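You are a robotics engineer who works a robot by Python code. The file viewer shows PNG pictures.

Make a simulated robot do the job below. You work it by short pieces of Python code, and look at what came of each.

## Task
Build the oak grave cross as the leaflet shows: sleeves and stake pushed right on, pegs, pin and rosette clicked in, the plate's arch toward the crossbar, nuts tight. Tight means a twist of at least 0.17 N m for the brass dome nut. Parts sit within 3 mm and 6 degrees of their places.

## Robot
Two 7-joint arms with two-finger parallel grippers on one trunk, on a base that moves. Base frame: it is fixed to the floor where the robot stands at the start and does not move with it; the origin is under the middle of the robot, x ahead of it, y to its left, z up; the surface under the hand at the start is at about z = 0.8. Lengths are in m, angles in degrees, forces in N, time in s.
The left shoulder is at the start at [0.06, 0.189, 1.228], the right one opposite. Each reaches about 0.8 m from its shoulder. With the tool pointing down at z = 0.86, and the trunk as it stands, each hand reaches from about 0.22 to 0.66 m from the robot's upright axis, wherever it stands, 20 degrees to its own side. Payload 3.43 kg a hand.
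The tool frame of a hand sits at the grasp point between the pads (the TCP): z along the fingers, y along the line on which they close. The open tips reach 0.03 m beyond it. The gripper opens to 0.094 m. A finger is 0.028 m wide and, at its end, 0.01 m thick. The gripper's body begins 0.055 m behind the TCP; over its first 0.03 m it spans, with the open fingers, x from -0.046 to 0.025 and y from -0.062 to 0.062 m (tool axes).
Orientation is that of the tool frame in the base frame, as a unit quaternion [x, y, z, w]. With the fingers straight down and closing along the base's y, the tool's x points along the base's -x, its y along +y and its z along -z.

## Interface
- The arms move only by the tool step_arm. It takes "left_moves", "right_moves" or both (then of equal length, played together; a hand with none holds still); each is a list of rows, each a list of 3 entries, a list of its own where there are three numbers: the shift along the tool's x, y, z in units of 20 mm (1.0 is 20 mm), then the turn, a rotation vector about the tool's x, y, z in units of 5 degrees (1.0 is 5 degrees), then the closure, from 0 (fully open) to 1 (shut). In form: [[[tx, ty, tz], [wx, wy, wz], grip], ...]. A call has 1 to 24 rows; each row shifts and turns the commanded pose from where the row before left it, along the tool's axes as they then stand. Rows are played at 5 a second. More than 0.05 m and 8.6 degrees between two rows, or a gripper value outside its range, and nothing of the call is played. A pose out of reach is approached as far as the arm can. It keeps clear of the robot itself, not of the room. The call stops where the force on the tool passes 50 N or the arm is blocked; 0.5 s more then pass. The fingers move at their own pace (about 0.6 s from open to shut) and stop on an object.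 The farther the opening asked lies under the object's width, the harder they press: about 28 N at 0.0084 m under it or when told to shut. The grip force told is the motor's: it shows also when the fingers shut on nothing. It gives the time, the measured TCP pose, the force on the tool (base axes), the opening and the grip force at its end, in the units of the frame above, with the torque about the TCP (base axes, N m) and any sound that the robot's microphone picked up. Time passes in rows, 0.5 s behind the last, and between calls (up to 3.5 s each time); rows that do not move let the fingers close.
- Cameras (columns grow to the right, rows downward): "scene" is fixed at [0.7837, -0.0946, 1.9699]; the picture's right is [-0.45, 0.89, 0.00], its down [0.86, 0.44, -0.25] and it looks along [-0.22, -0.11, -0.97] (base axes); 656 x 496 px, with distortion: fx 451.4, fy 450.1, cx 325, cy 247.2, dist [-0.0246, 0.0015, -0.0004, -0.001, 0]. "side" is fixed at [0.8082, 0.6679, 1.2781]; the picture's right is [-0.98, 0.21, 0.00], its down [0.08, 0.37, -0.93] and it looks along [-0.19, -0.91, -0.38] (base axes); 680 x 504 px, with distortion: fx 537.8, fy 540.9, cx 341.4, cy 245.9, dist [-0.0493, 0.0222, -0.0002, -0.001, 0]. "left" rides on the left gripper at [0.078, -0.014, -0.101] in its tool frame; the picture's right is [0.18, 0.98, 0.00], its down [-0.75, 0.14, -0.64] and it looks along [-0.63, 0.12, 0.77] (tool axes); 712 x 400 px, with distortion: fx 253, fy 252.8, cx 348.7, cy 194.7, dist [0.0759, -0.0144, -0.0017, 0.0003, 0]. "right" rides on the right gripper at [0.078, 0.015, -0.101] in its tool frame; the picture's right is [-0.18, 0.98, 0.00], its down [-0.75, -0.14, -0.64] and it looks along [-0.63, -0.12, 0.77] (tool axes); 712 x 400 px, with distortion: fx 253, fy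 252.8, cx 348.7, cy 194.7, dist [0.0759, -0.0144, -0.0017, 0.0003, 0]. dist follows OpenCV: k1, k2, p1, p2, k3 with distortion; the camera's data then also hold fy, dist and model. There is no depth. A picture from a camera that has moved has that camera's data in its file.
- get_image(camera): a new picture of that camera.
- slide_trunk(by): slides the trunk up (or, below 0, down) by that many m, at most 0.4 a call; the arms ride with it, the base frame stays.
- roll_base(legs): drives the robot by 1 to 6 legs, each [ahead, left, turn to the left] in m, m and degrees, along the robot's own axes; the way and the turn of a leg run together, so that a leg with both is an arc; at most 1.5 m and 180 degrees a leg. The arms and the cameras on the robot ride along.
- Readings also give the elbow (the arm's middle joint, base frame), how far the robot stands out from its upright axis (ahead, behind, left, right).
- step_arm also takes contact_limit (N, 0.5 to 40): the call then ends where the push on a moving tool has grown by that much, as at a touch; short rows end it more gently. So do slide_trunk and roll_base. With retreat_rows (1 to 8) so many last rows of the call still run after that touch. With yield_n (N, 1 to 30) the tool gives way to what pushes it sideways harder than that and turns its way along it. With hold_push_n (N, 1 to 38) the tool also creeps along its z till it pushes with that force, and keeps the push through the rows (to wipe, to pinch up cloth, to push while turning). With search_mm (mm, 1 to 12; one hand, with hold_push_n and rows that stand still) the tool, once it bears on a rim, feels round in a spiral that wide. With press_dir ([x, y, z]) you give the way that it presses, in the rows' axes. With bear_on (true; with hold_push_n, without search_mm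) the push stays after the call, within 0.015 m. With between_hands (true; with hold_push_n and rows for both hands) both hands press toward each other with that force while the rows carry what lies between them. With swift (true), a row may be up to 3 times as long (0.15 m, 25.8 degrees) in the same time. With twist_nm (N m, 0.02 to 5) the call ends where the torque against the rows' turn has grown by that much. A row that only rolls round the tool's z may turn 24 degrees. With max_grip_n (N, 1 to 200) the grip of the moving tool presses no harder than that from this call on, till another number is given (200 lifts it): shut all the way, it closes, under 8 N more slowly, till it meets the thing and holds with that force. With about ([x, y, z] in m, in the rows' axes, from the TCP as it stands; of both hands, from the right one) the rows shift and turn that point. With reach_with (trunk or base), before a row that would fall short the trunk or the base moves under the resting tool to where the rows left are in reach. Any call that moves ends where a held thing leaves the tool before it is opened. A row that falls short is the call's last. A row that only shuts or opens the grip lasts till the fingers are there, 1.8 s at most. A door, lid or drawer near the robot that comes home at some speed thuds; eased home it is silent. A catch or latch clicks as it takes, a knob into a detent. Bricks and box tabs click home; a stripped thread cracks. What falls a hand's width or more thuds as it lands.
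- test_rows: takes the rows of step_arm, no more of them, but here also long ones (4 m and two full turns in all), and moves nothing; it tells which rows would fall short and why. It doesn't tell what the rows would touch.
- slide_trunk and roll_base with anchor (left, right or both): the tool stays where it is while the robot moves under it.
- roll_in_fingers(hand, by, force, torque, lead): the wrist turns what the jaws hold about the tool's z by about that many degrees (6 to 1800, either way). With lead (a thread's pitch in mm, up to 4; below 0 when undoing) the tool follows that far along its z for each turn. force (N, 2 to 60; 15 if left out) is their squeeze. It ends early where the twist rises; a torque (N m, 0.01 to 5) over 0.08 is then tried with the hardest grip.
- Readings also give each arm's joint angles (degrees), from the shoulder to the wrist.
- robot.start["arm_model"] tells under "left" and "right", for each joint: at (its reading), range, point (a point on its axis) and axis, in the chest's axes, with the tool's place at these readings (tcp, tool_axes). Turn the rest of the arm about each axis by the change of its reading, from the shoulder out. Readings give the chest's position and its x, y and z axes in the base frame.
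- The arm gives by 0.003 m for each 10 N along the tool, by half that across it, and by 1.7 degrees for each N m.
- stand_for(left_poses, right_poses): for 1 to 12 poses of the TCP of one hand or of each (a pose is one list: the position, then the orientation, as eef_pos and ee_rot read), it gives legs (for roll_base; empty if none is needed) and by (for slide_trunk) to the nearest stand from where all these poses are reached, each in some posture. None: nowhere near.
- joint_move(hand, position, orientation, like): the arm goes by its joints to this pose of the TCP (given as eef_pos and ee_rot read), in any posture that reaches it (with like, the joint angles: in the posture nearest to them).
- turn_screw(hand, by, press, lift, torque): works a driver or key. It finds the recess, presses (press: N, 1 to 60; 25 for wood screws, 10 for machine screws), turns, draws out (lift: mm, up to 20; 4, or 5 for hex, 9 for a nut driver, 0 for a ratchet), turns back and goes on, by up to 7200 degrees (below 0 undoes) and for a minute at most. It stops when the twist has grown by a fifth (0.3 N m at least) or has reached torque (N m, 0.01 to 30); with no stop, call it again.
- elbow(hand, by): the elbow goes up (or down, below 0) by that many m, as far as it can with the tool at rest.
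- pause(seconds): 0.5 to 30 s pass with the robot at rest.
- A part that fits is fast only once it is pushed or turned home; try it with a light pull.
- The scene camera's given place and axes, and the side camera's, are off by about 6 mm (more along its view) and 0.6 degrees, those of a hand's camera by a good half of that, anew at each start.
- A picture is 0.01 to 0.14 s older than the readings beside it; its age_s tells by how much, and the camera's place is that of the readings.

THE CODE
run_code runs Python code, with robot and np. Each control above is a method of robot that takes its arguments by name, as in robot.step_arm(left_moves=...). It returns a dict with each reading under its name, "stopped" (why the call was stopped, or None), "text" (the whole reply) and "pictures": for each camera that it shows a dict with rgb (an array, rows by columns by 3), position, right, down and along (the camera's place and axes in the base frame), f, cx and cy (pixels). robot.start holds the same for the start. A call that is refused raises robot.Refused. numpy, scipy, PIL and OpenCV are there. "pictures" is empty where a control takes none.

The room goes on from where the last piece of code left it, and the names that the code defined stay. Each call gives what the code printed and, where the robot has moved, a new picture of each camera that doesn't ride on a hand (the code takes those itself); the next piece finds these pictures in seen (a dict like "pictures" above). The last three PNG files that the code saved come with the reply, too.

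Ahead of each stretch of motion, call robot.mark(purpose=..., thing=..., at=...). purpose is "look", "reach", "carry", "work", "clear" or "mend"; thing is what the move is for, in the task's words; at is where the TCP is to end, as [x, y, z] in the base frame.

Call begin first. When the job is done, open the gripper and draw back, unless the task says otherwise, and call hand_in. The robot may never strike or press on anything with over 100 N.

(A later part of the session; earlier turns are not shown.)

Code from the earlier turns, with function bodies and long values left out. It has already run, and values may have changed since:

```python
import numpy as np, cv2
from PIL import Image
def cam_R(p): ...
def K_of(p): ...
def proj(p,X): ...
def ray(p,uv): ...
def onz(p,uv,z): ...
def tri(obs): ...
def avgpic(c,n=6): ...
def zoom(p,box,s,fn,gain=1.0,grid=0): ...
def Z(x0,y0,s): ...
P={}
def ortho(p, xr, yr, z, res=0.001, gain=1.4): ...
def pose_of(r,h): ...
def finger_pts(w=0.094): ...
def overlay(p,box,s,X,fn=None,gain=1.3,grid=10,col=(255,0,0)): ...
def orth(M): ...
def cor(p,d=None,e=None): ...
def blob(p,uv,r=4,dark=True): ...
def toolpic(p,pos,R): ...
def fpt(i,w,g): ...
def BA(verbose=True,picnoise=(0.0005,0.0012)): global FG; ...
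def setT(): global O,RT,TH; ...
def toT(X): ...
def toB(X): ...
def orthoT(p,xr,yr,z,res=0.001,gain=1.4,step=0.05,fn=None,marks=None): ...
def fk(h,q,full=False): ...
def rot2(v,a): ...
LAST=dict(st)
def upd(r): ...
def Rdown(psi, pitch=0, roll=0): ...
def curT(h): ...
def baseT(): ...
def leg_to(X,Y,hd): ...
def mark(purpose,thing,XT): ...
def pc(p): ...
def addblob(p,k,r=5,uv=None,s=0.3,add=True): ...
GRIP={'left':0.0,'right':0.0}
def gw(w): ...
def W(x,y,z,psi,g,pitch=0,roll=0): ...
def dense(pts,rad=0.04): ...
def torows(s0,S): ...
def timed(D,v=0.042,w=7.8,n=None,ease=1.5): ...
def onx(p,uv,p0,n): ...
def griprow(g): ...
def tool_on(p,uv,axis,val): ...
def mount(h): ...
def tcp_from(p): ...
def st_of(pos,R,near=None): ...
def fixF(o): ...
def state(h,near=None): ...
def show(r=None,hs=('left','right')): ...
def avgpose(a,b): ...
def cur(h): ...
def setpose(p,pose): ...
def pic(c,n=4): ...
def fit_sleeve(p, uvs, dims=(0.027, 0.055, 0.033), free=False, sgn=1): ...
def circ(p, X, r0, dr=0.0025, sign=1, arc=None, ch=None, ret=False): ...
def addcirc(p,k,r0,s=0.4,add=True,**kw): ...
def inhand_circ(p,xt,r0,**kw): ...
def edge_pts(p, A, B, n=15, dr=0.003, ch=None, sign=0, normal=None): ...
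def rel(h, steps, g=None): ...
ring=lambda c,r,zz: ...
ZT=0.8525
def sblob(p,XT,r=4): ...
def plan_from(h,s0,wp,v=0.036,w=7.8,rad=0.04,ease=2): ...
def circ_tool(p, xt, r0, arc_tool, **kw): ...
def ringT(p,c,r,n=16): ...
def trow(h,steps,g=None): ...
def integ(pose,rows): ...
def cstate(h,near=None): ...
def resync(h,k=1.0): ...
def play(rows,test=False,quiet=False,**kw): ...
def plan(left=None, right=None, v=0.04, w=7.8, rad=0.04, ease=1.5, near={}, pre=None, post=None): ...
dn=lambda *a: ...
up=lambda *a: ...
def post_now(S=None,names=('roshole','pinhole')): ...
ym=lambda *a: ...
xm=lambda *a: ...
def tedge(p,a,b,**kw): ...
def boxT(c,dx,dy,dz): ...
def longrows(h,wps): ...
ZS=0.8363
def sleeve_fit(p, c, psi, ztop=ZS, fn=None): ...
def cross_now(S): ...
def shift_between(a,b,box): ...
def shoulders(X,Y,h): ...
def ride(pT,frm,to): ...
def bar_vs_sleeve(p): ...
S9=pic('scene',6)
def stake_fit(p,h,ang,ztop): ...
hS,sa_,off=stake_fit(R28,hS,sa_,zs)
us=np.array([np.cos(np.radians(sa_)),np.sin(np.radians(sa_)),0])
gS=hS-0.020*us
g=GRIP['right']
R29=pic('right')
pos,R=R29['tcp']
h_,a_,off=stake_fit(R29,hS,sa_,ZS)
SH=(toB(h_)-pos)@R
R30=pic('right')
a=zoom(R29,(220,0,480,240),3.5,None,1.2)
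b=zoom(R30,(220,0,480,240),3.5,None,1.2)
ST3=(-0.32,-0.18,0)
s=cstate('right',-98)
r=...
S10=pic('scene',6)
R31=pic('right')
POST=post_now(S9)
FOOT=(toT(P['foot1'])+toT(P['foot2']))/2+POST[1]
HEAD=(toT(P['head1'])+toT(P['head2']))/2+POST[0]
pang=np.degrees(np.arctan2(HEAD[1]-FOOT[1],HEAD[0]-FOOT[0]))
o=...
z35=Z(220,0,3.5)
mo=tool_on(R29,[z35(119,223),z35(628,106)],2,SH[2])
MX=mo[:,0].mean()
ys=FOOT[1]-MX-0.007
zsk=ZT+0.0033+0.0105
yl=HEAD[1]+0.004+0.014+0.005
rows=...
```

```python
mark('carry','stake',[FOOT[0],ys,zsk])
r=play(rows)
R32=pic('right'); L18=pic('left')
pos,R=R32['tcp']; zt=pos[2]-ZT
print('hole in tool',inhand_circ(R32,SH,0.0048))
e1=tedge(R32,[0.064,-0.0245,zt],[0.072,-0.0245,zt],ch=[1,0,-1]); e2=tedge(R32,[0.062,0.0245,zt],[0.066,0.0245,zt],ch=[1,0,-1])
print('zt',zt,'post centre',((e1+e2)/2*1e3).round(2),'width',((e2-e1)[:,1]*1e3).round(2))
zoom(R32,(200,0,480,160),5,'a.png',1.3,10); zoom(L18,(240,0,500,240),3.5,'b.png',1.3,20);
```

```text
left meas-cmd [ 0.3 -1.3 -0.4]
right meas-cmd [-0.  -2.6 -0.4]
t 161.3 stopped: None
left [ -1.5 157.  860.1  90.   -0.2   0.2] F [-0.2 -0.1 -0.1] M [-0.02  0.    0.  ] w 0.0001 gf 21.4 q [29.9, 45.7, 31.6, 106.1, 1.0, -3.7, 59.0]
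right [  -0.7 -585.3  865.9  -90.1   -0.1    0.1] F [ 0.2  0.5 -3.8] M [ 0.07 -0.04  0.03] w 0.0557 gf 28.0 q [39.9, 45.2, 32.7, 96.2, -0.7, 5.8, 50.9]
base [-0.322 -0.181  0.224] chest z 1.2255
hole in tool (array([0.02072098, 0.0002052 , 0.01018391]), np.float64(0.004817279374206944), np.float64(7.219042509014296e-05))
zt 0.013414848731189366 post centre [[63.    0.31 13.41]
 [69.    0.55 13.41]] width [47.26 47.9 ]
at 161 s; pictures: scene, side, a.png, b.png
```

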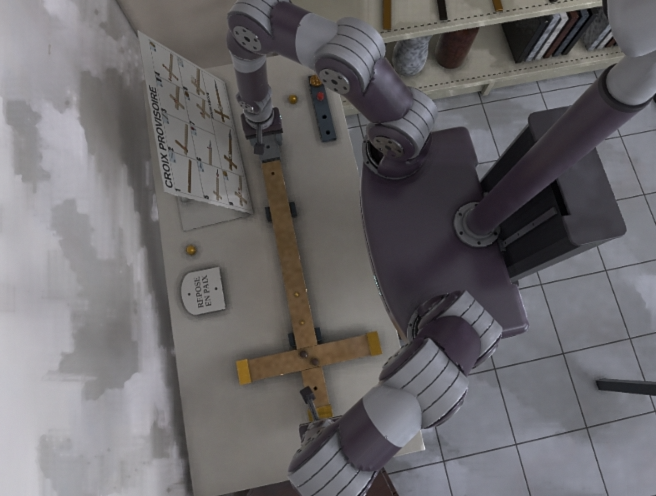

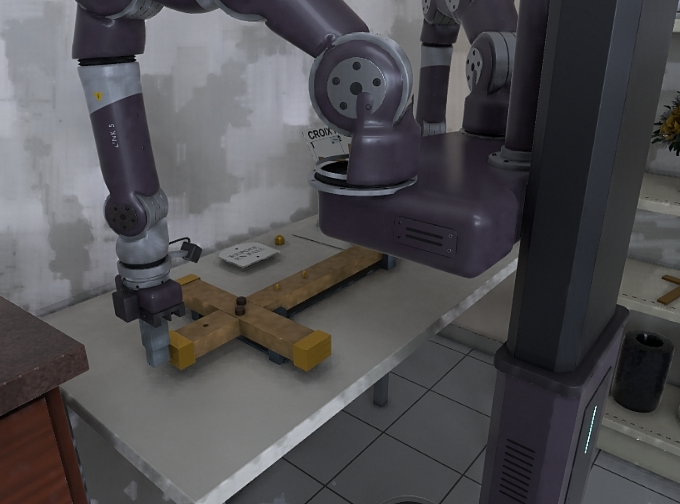

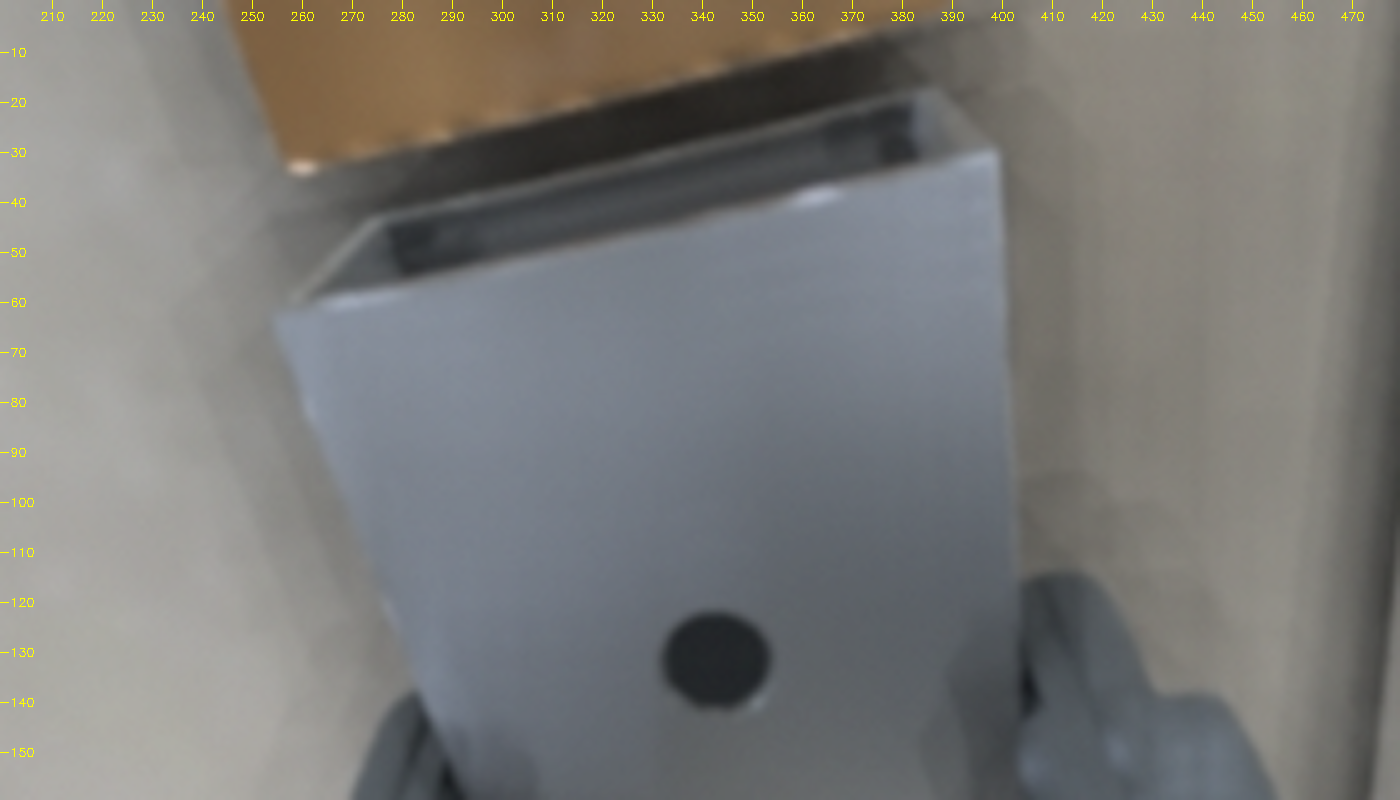

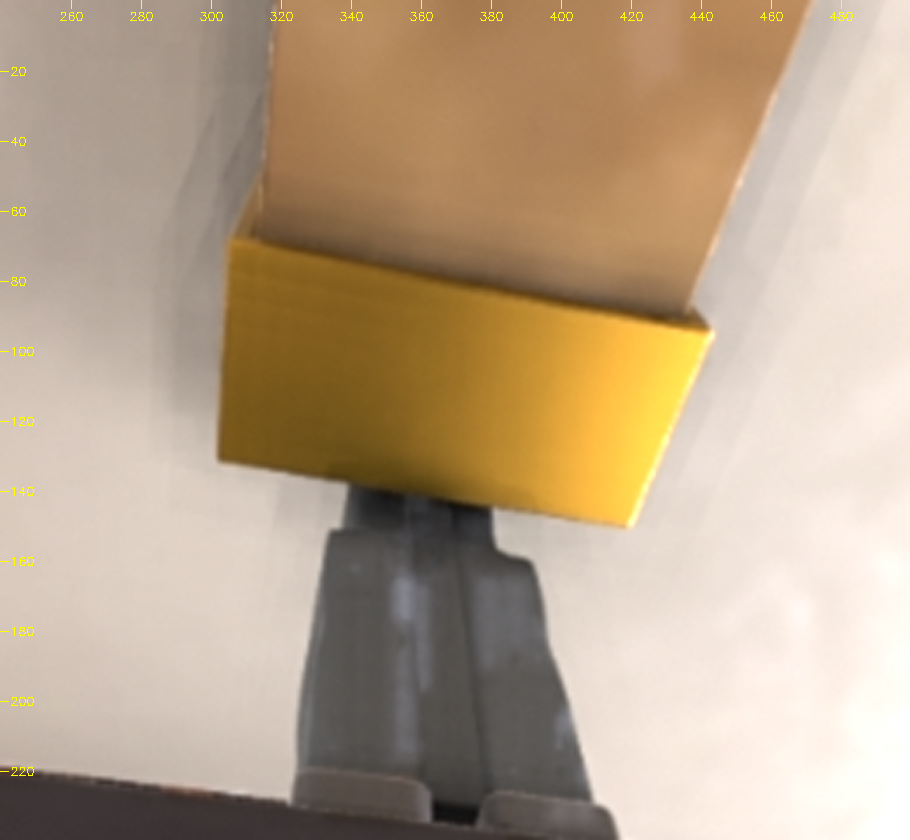

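```python
z5d=Z(200,0,5)
print('foot',(tool_on(R32,[z5d(286,178),z5d(227,2),z5d(945,14)],2,zt)*1e3).round(1),'mouth',(tool_on(R32,[z5d(272,317),z5d(1001,150)],2,SH[2])*1e3).round(1))
print(e1*1e3)
zl=L18['tcp'][0][2]-ZT-0.0025
print('head sleeve back in left tool',tedge(L18,[0.017,-0.025,zl],[0.017,-0.012,zl],ch=[1,0,-1])*1e3)
S11=pic('scene',8)
for x in(0.0245,-0.0245):
    print('scene post edge',x,(edge_pts(S11,toB([x,-0.515,ZT]),toB([x,-0.43,ZT]),ch=[1,0,-1],dr=0.007)[0]*-1e3).round(2))
zoom(R32,(360,0,420,40),14,'a.png',1.8,10);
```

```text
foot [[ 62.1 -23.5  13.4]
 [ 72.  -23.1  13.4]
 [ 62.4  24.9  13.4]] mouth [[ 54.4 -27.3  10.2]
 [ 54.6  27.9  10.2]]
[[ 64.         -23.32015505  13.41368353]
 [ 72.         -23.39646113  13.41375889]]
head sleeve back in left tool [[ 18.5925958  -25.           5.0701851 ]
 [ 18.80512674 -12.           5.06935541]]
scene post edge 0.0245 [0.48 0.27]
scene post edge -0.0245 [-0.04 -0.37]
at 161 s; pictures: a.png
```

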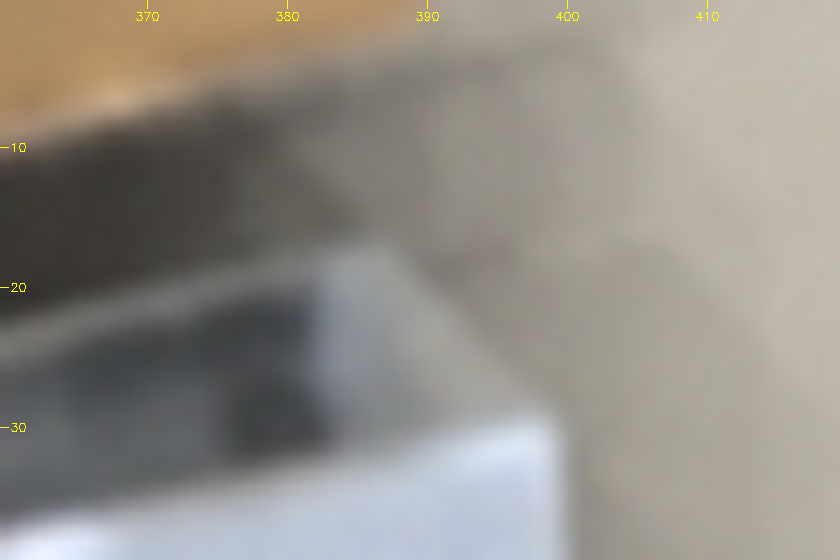

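```python
mark('work','stake',[FOOT[0],-0.508,zsk])
rr=trow('right',[(0.001,0.0007,-0.0002)]+[(0.002,0,0)]*5+[(0.005,0,0)]*12+[(0.002,0,0)])
rr.update(trow('left',[(0.0015,0,0)]*3+[(0,0,0)]*16))
r=play(rr,contact_limit=7)
if not r['stopped']:
    r=play(trow('right',[(0,0,0)]*10),hold_push_n=13,press_dir=[1,0,0]); show(None,['left'])
R33=pic('right'); S12=pic('scene',6)
zoom(R33,(290,90,400,180),9,'a.png',1.6,10); orthoT(cor(S12),(-0.08,0.08),(-0.6,-0.36),ZT,0.00025,1.5,0.02,'b.png');
```

```text
right meas-cmd [ 0.4 -1.1 -0.1]
left meas-cmd [-0.3 -0.2 -0.3]
t 165.8 stopped: None
right [   0.3 -510.7  866.4  -90.    -0.2    0. ] F [-0.9 -0.7 -4.4] M [ 0.05 -0.02  0.02] w 0.0557 gf 27.7 q [28.8, 37.7, 43.7, 98.2, -4.7, 0.4, 66.0]
left [ -2.1 153.4 860.1  89.9  -0.2   0.1] F [ 0.  -0.4 -0.2] M [-0.01 -0.03  0.03] w 0.0001 gf 21.5 q [29.3, 45.5, 31.9, 106.3, 0.9, -4.0, 59.8]
base [-0.322 -0.181  0.224] chest z 1.2255
t 168.0 stopped: None
right [   1.3 -506.4  866.1  -89.9   -0.2    0. ] F [ -4.2 -12.2  -4.7] M [-0.17  0.06  0.03] w 0.0557 gf 28.0 q [27.6, 34.1, 49.5, 94.5, -7.2, 1.8, 69.4]
base [-0.322 -0.181  0.224] chest z 1.2249
left [ -1.9 153.8 860.5  90.   -0.4   0.2] F [-2.1  5.5 -1.2] M [0.1  0.04 0.01] w 0.0001 gf 21.6 q [29.4, 45.6, 31.7, 106.2, 1.6, -4.0, 58.9]
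base [-0.322 -0.181  0.224] chest z 1.2249
at 168 s; pictures: scene, side, a.png, b.png
```

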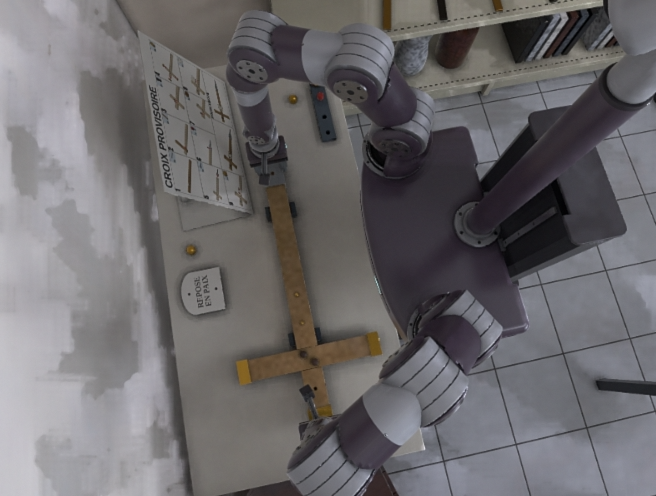

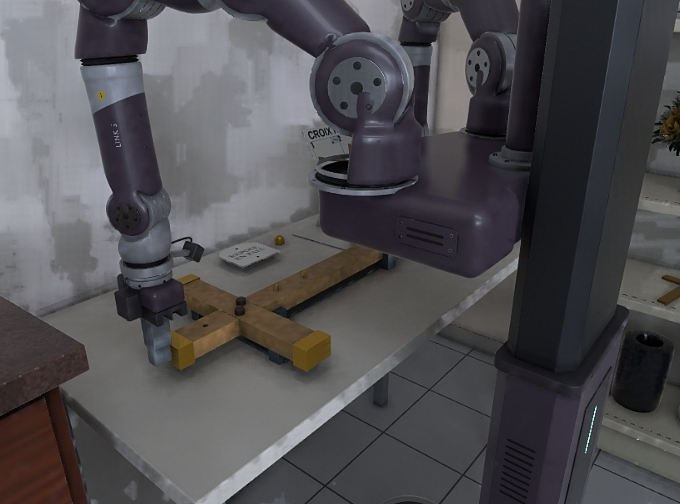

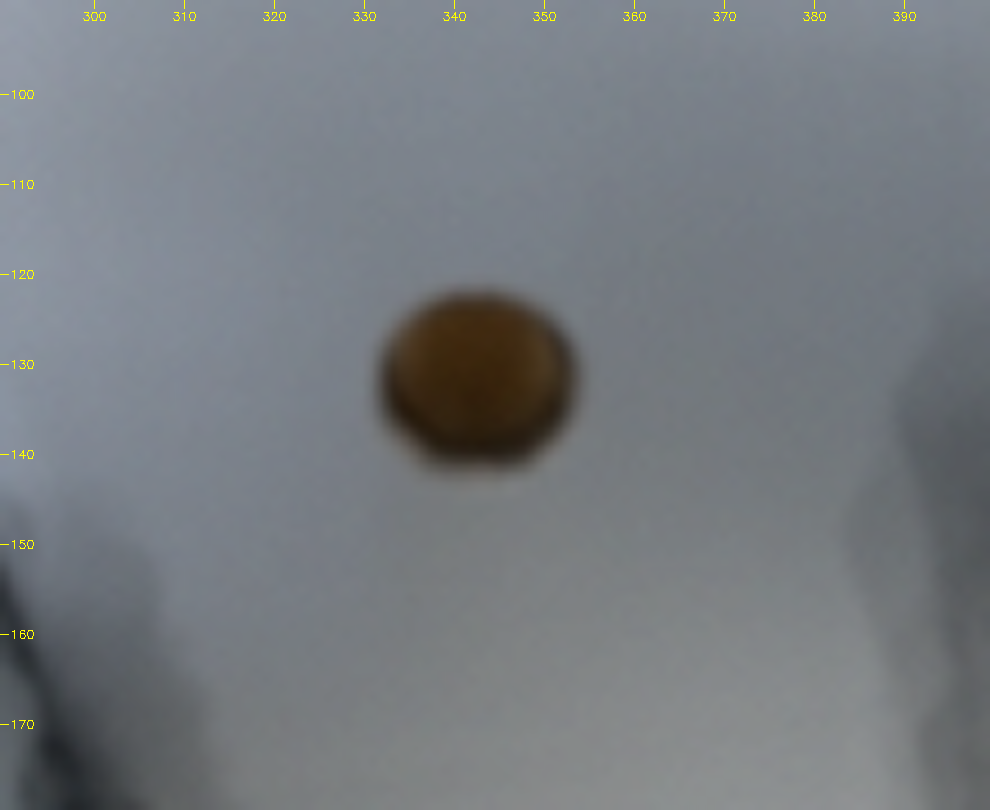

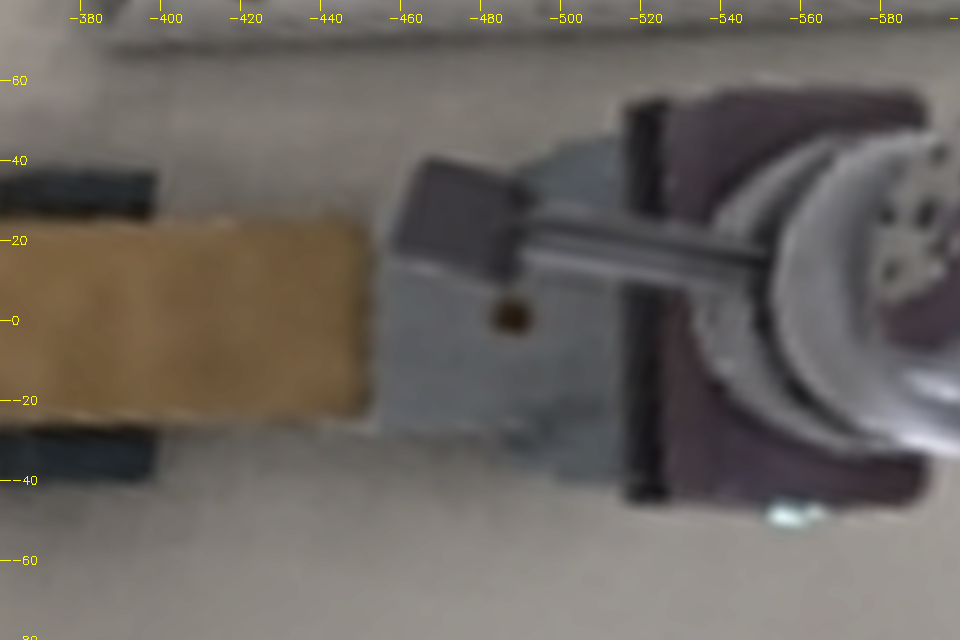

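```python
mark('clear','stake',[0.0,-0.507,0.90])
r=play(trow('right',[(-0.002,-0.0007,0.0003),(-0.002,-0.0007,0.0003),(-0.001,0,0),(0,0,0),(0,0,0)]))
if np.array(LAST['right_wrist_force'])@RT[:,1]<-4: r=play(trow('right',[(-0.0015,0,0),(0,0,0),(0,0,0)]))
g=gw(0.068)
r=play({'right_moves':[griprow(g)]},quiet=True); resync('right')
R34=pic('right')
s=cstate('right',-90); PN=np.array([-0.1712,-0.7003])
mark('reach','pin',[PN[0],PN[1],0.88])
rows=plan(right=[W(s[0],s[1],0.92,-90,g),W(PN[0]+0.01,PN[1]+0.012,0.925,-90,gw(0.04)),W(PN[0],PN[1],0.884,-90,gw(0.04))],rad=0.025,pre={'right':up(8,16)},post={'right':dn(5,3)})
play(rows,test=True); r=play(rows)
R35=pic('right')
zoom(R34,(290,90,400,180),7,'a.png',1.6,10); zoom(R35,(280,80,440,240),6,'b.png',1.5,10);
```

```text
right meas-cmd [-0.5  5.2  0.5]
t 169.7 stopped: None
right [  -0.6 -506.2  866.   -90.    -0.1   -0.1] F [ 1.7 -0.1 -2.6] M [ 0.09 -0.06 -0.06] w 0.0557 gf 28.0 q [28.3, 36.6, 45.3, 98.0, -6.3, 0.0, 68.1]
base [-0.322 -0.181  0.224] chest z 1.2267
13 rows: every row is in reach
right meas-cmd [ 1.9 -0.7 -1.1]
t 174.0 stopped: None
right [-169.3 -701.   882.9  -90.     0.3   -0.1] F [-0.3 -0.2  0.6] M [ 0.02 -0.02  0.02] w 0.0394 gf 0.2 q [74.9, 39.5, 39.7, 90.6, 1.2, 10.5, 14.0]
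base [-0.322 -0.181  0.224] chest z 1.2299
at 174 s; pictures: scene, side, a.png, b.png
```

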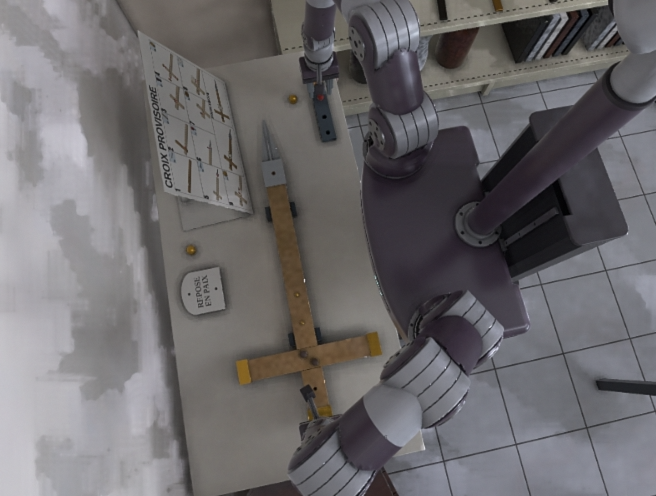

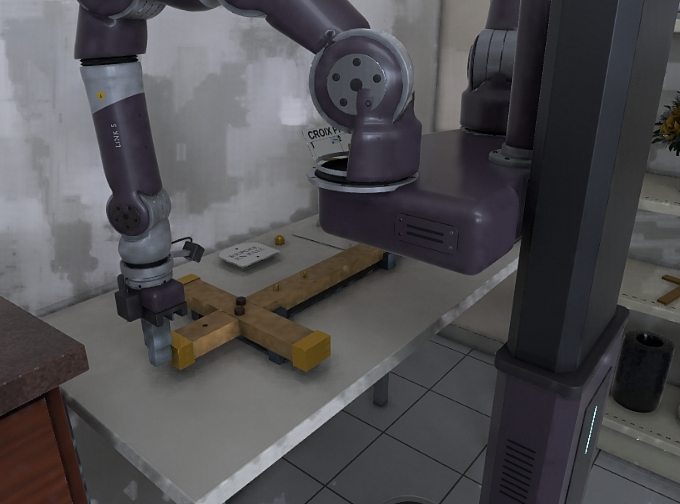

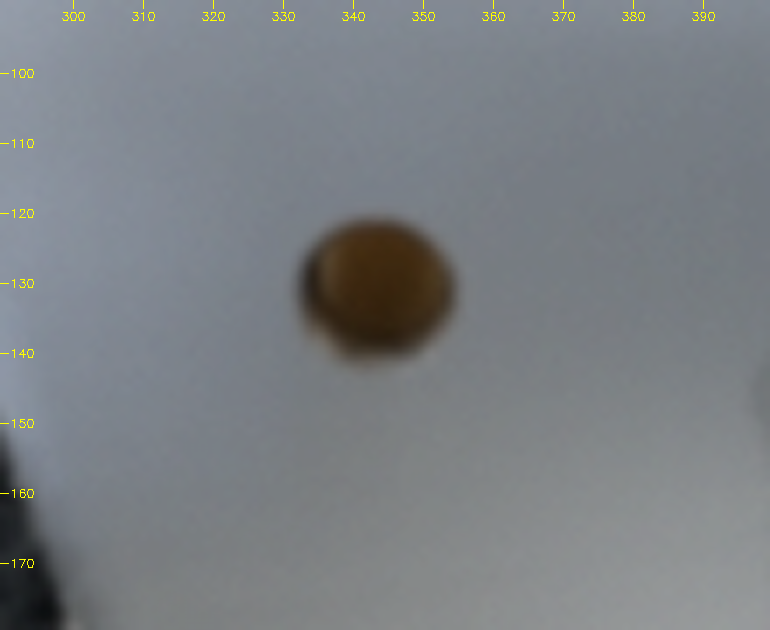

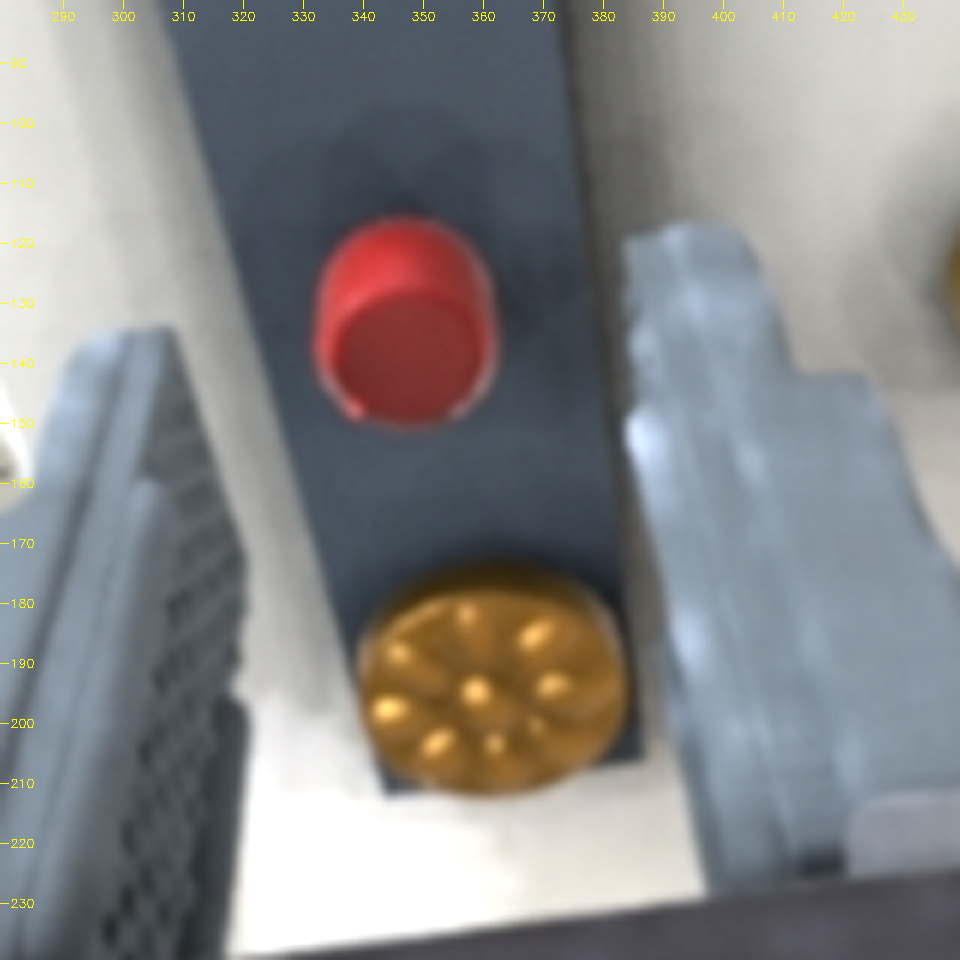

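```python
import inspect
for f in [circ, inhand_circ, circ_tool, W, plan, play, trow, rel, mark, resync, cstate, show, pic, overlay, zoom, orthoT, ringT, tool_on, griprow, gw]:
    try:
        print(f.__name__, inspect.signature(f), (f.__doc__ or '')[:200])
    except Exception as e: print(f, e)
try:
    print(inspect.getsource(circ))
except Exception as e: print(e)
p=pic('right',3)
R36=p
from PIL import Image
Image.fromarray(np.clip(p['rgb'],0,255).astype(np.uint8)).resize((1424,800),Image.LANCZOS).save('r36.png')
print(cur('right'),cur('left'))
```

```text
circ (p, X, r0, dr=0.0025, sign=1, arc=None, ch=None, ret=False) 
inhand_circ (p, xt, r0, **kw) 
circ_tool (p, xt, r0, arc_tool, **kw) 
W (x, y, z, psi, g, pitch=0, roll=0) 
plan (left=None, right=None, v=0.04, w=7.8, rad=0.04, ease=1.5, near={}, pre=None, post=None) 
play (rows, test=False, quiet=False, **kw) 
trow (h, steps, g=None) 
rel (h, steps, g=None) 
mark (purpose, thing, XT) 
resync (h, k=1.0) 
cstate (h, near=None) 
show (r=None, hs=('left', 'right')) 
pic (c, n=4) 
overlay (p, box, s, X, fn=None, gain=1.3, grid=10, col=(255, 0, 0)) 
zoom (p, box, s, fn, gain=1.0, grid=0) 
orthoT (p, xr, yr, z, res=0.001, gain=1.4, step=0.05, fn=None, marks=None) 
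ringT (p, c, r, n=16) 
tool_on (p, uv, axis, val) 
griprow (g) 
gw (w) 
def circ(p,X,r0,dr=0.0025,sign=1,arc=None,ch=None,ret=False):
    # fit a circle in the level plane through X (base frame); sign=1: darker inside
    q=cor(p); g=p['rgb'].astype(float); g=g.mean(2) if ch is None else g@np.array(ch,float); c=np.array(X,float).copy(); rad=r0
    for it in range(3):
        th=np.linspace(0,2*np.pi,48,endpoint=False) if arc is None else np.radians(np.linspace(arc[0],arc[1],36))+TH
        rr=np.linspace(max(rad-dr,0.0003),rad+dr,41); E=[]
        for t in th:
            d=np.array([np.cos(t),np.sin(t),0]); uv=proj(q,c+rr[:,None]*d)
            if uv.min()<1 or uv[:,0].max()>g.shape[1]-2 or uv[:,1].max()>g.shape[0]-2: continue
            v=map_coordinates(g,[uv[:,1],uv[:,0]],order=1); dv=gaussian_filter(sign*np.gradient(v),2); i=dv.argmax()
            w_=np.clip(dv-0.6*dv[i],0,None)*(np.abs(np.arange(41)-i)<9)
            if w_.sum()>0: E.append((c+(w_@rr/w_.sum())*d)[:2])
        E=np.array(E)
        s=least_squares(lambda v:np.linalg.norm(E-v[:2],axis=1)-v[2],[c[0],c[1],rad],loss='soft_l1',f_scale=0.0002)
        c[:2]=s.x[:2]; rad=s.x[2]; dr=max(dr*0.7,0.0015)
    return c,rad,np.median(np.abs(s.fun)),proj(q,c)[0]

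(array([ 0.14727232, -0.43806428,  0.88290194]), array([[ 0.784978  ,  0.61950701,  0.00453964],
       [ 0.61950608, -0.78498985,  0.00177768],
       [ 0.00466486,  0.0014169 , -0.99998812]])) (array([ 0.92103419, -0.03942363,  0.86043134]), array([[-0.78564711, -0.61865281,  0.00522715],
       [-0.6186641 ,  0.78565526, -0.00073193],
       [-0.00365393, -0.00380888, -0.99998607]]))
at 174 s; pictures: r36.png
```

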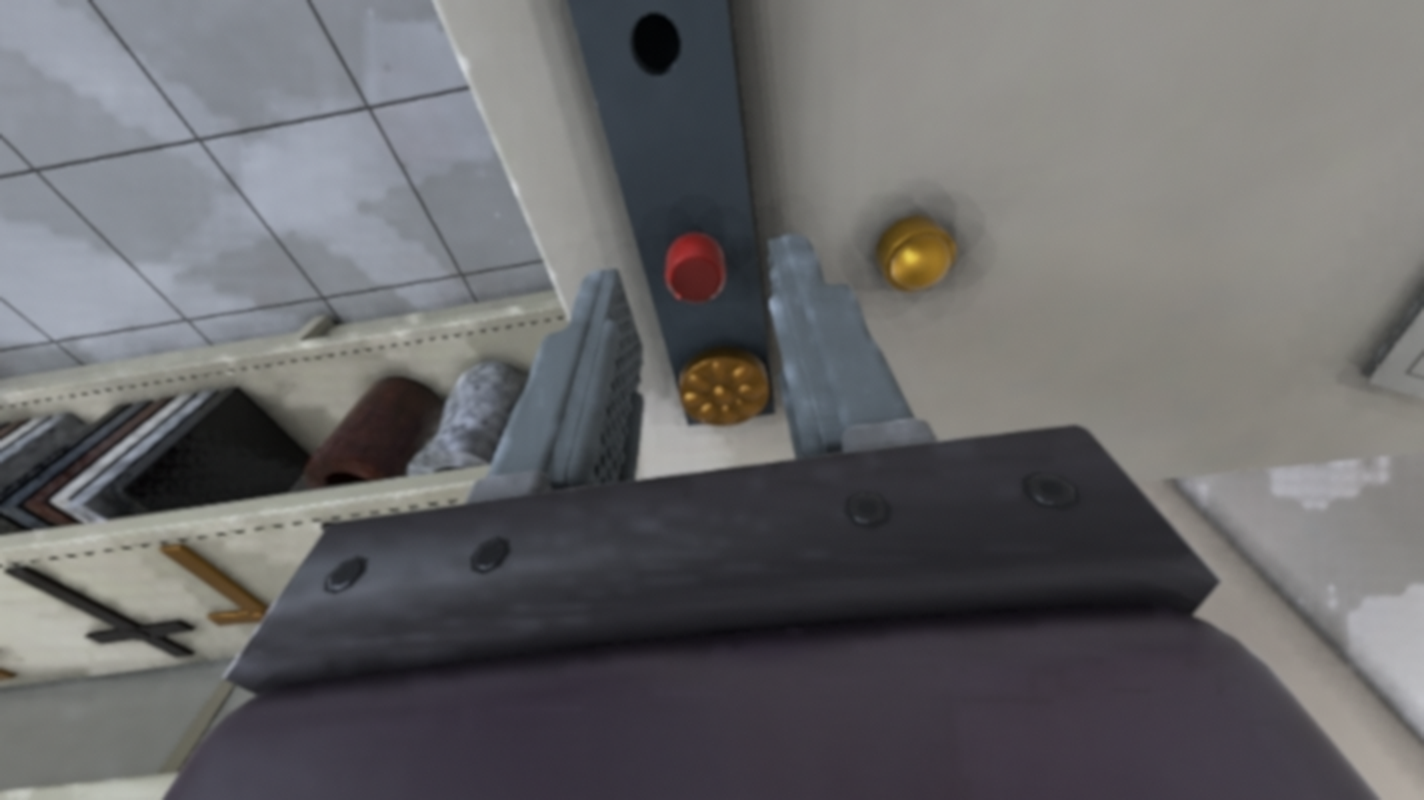

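```python
for zt in (0.841,0.843,0.845):
    c,rad,res,uv=circ(R36,toB([-0.1712,-0.7003,zt]),0.009,sign=-1,ch=[1,-1,0],arc=(170,370))
    print(zt,toT(c).round(4),round(rad,4),res,uv)
zoom(R36,(320,105,380,165),14,'z1.png',gain=1.5)
```

```text
0.841 [-0.1708 -0.6993  0.841 ] 0.0091 0.00012528379915868748 [347.06079474 137.39681296]
0.843 [-0.1706 -0.6983  0.843 ] 0.009 0.00012817245033272615 [347.06503325 137.40713403]
0.845 [-0.1704 -0.6973  0.845 ] 0.0089 0.00011702159684270127 [347.08725971 137.40235016]
at 174 s; pictures: z1.png
```

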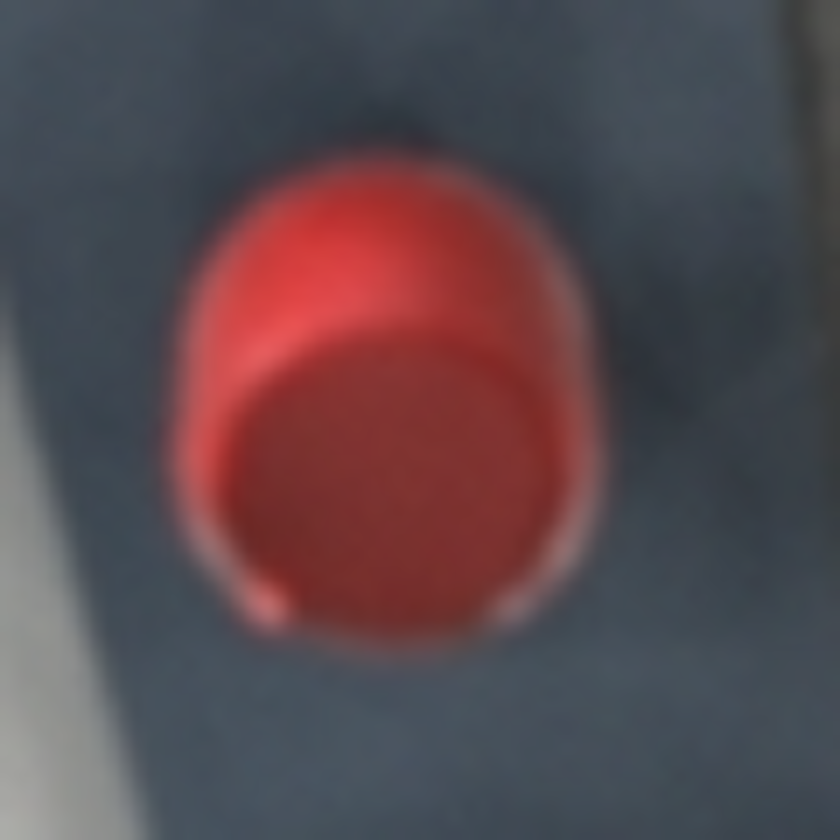

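```python
q=cor(R36)
for zt in (0.839,0.841,0.843,0.845):
    print(zt,toT(onz(q,(347.7,139.3),zt)).round(4), [toT(onz(q,uv,zt)).round(4) for uv in [(320+222/14-.5,105+500/14-.5),(320+567/14-.5,105+465/14-.5)]])
S=pic('side',4); Sc=pic('scene',4)
X=[toB([-0.1712+0.009*np.cos(t),-0.7003+0.009*np.sin(t),z]) for t in np.linspace(0,6.28,12,endpoint=False) for z in (0.843,0.829)]
for nm,p_ in (('a',S),('b',Sc)):
    uv=proj(cor(p_),toB([-0.1712,-0.7003,0.835]))[0]; print(uv)
    b=(int(uv[0])-30,int(uv[1])-22,int(uv[0])+30,int(uv[1])+22)
    overlay(cor(p_),b,14,X,nm+'.png',1.3,10,(0,255,0))
overlay(q,(320,105,380,165),14,X,'c.png',1.5,10,(0,255,0));
```

```text
0.839 [[-0.1709 -0.7016  0.839 ]] [array([[-0.1785, -0.7007,  0.839 ]]), array([[-0.1632, -0.702 ,  0.839 ]])]
0.841 [[-0.1707 -0.7006  0.841 ]] [array([[-0.1782, -0.6997,  0.841 ]]), array([[-0.1631, -0.701 ,  0.841 ]])]
0.843 [[-0.1705 -0.6996  0.843 ]] [array([[-0.1779, -0.6987,  0.843 ]]), array([[-0.1631, -0.7   ,  0.843 ]])]
0.845 [[-0.1703 -0.6985  0.845 ]] [array([[-0.1776, -0.6977,  0.845 ]]), array([[-0.163 , -0.6989,  0.845 ]])]
[509.01756512 227.58820716]
[319.86797858  95.29777831]
at 174 s; pictures: a.png, b.png, c.png
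```

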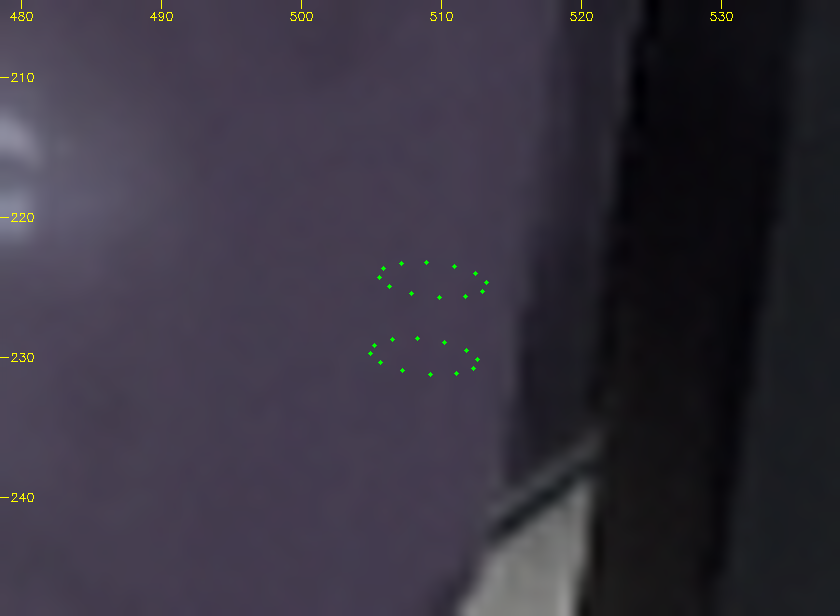

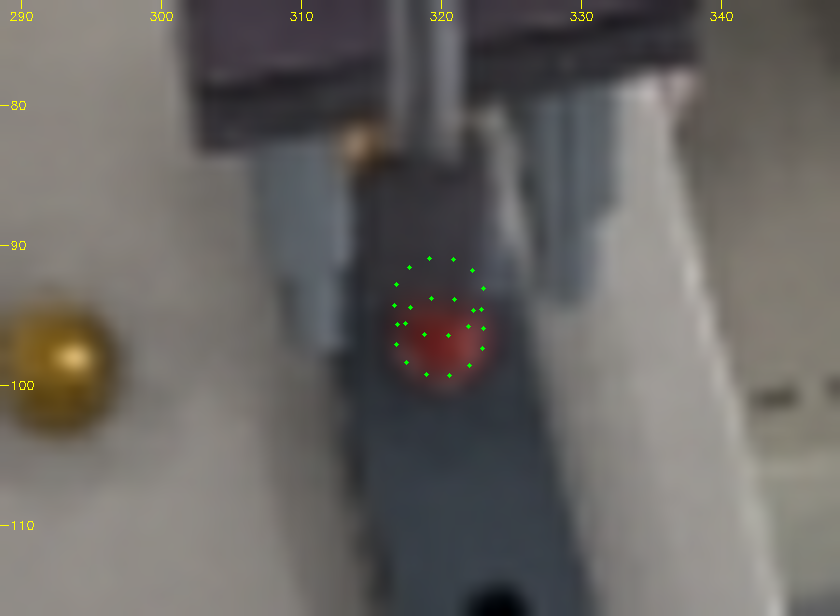

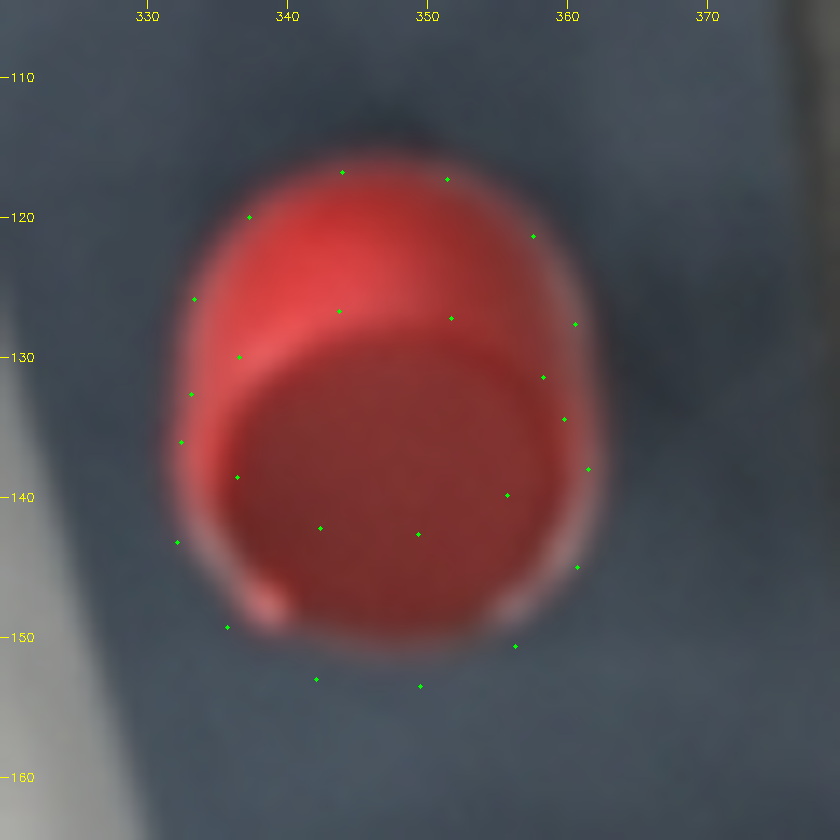

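```python
PIN=np.array([-0.1705,-0.6997,0.8605])
resync('right')
mark('reach','red pin',PIN)
g=GRIP['right']
rows=plan(right=[W(*PIN,-90,g)],v=0.012,post={'right':dn(3,1.5)})
print(len(rows['right_moves']))
r=play(rows)
R37=pic('right',3)
q=cor(R37)
c,rad,e=circ_tool(R37,[0,0,0.019],0.009,(-100,100),sign=-1,ch=[1,-1,0]); print(c.round(4),rad,e)
overlay(q,(270,90,400,220),7,ringT(R37,[0,0,0.0175],0.0075)+ringT(R37,[0,0,0.0315],0.009),'c.png',1.5,10,(0,255,0));
```

```text
5
right meas-cmd [-2.2  1.4 -0.5]
t 175.3 stopped: None
right [-172.7 -698.3  860.   -90.1   -0.3    0.1] F [ 0.   0.2 -0.8] M [ 0.01 -0.02  0.  ] w 0.0394 gf 0.1 q [75.0, 43.2, 40.7, 88.2, -0.4, 7.7, 15.4]
base [-0.322 -0.181  0.224] chest z 1.2299
[-0.0018  0.0006  0.019 ] 0.008112803672045189 0.00017872401106893733
at 175 s; pictures: scene, side, c.png
```

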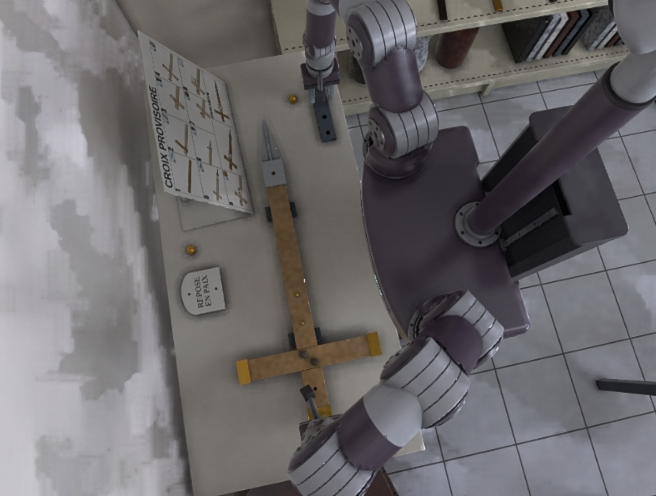

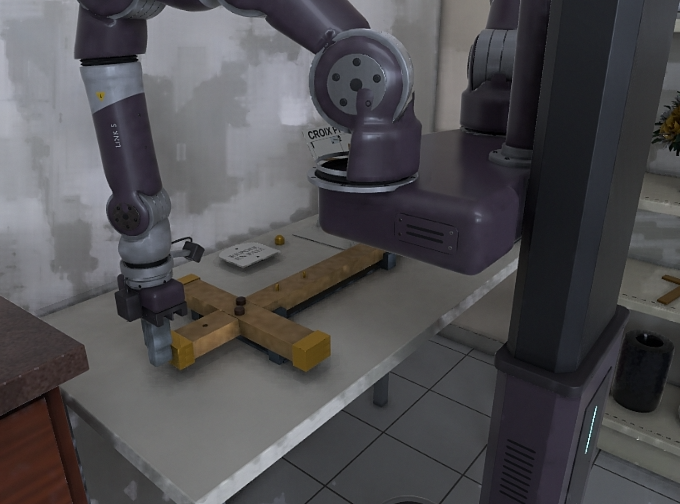

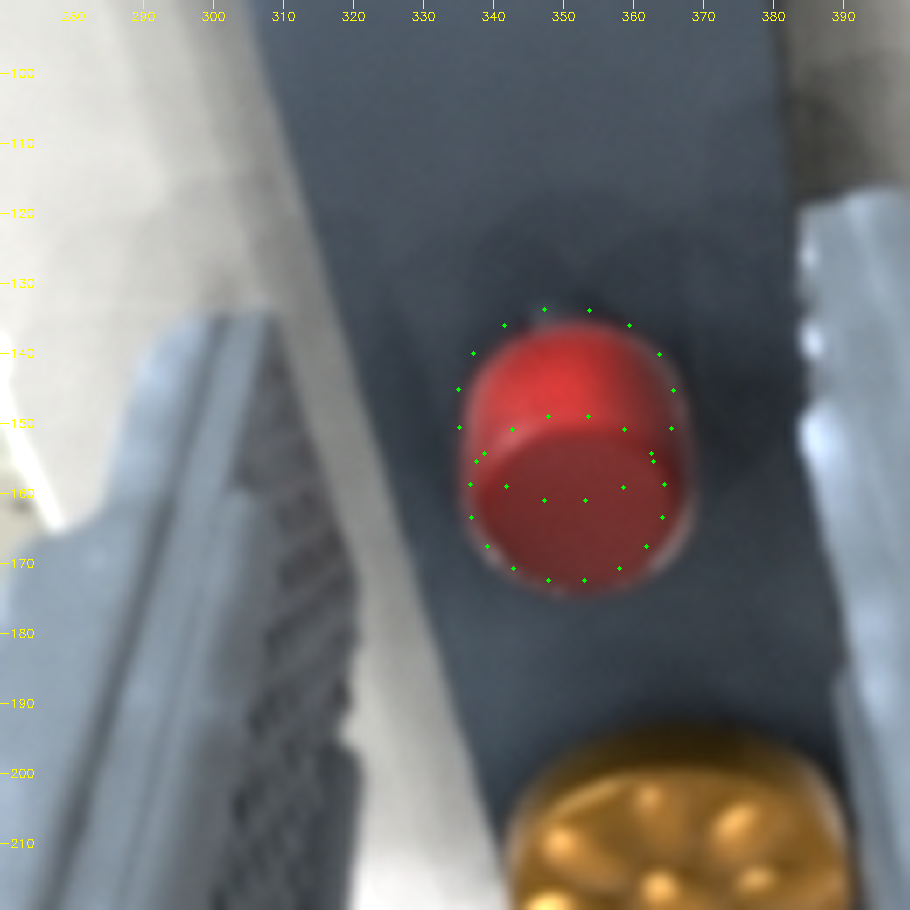

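```python
r=play(trow('right',[(-0.0012,0.0006,0)],GRIP['right'])|{'right_moves':trow('right',[(-0.0012,0.0006,0)])['right_moves']+[griprow(1)]})
R38=pic('right',3)
mark('carry','red pin',[0,-0.486,0.905])
r=play(rel('right',[(0,0,0.002),(0,0,0.004),(0,0,0.007),(0,0,0.010),(0,0,0.010)]))
R39=pic('right',3)
a=overlay(cor(R38),(290,100,410,210),6,ringT(R38,[0,0,0.0175],0.0075),None,1.5,10,(0,255,0))
b=overlay(cor(R39),(290,100,410,210),6,ringT(R39,[0,0,0.0175],0.0075),None,1.5,10,(0,255,0))
Image.fromarray(np.hstack([a,b])).save('c.png')
```

```text
right meas-cmd [-1.6  1.1 -0. ]
t 176.0 stopped: None
right [-171.9 -699.5  860.4  -90.1   -0.3    0.2] F [0.5 0.4 0. ] M [ 0.01  0.   -0.03] w 0.0169 gf 28.2 q [74.9, 43.2, 40.5, 88.1, -0.7, 7.9, 15.8]
base [-0.322 -0.181  0.224] chest z 1.2299
right meas-cmd [-1.1 -0.1 -0.2]
t 177.4 stopped: None
right [-171.8 -700.6  893.1  -90.1   -0.3    0.2] F [-0.1  0.8 -0.6] M [ 0.   -0.01  0.02] w 0.0169 gf 27.8 q [75.0, 37.4, 39.7, 92.1, -0.5, 10.6, 15.5]
base [-0.322 -0.181  0.224] chest z 1.2299
at 177 s; pictures: scene, side, c.png
```

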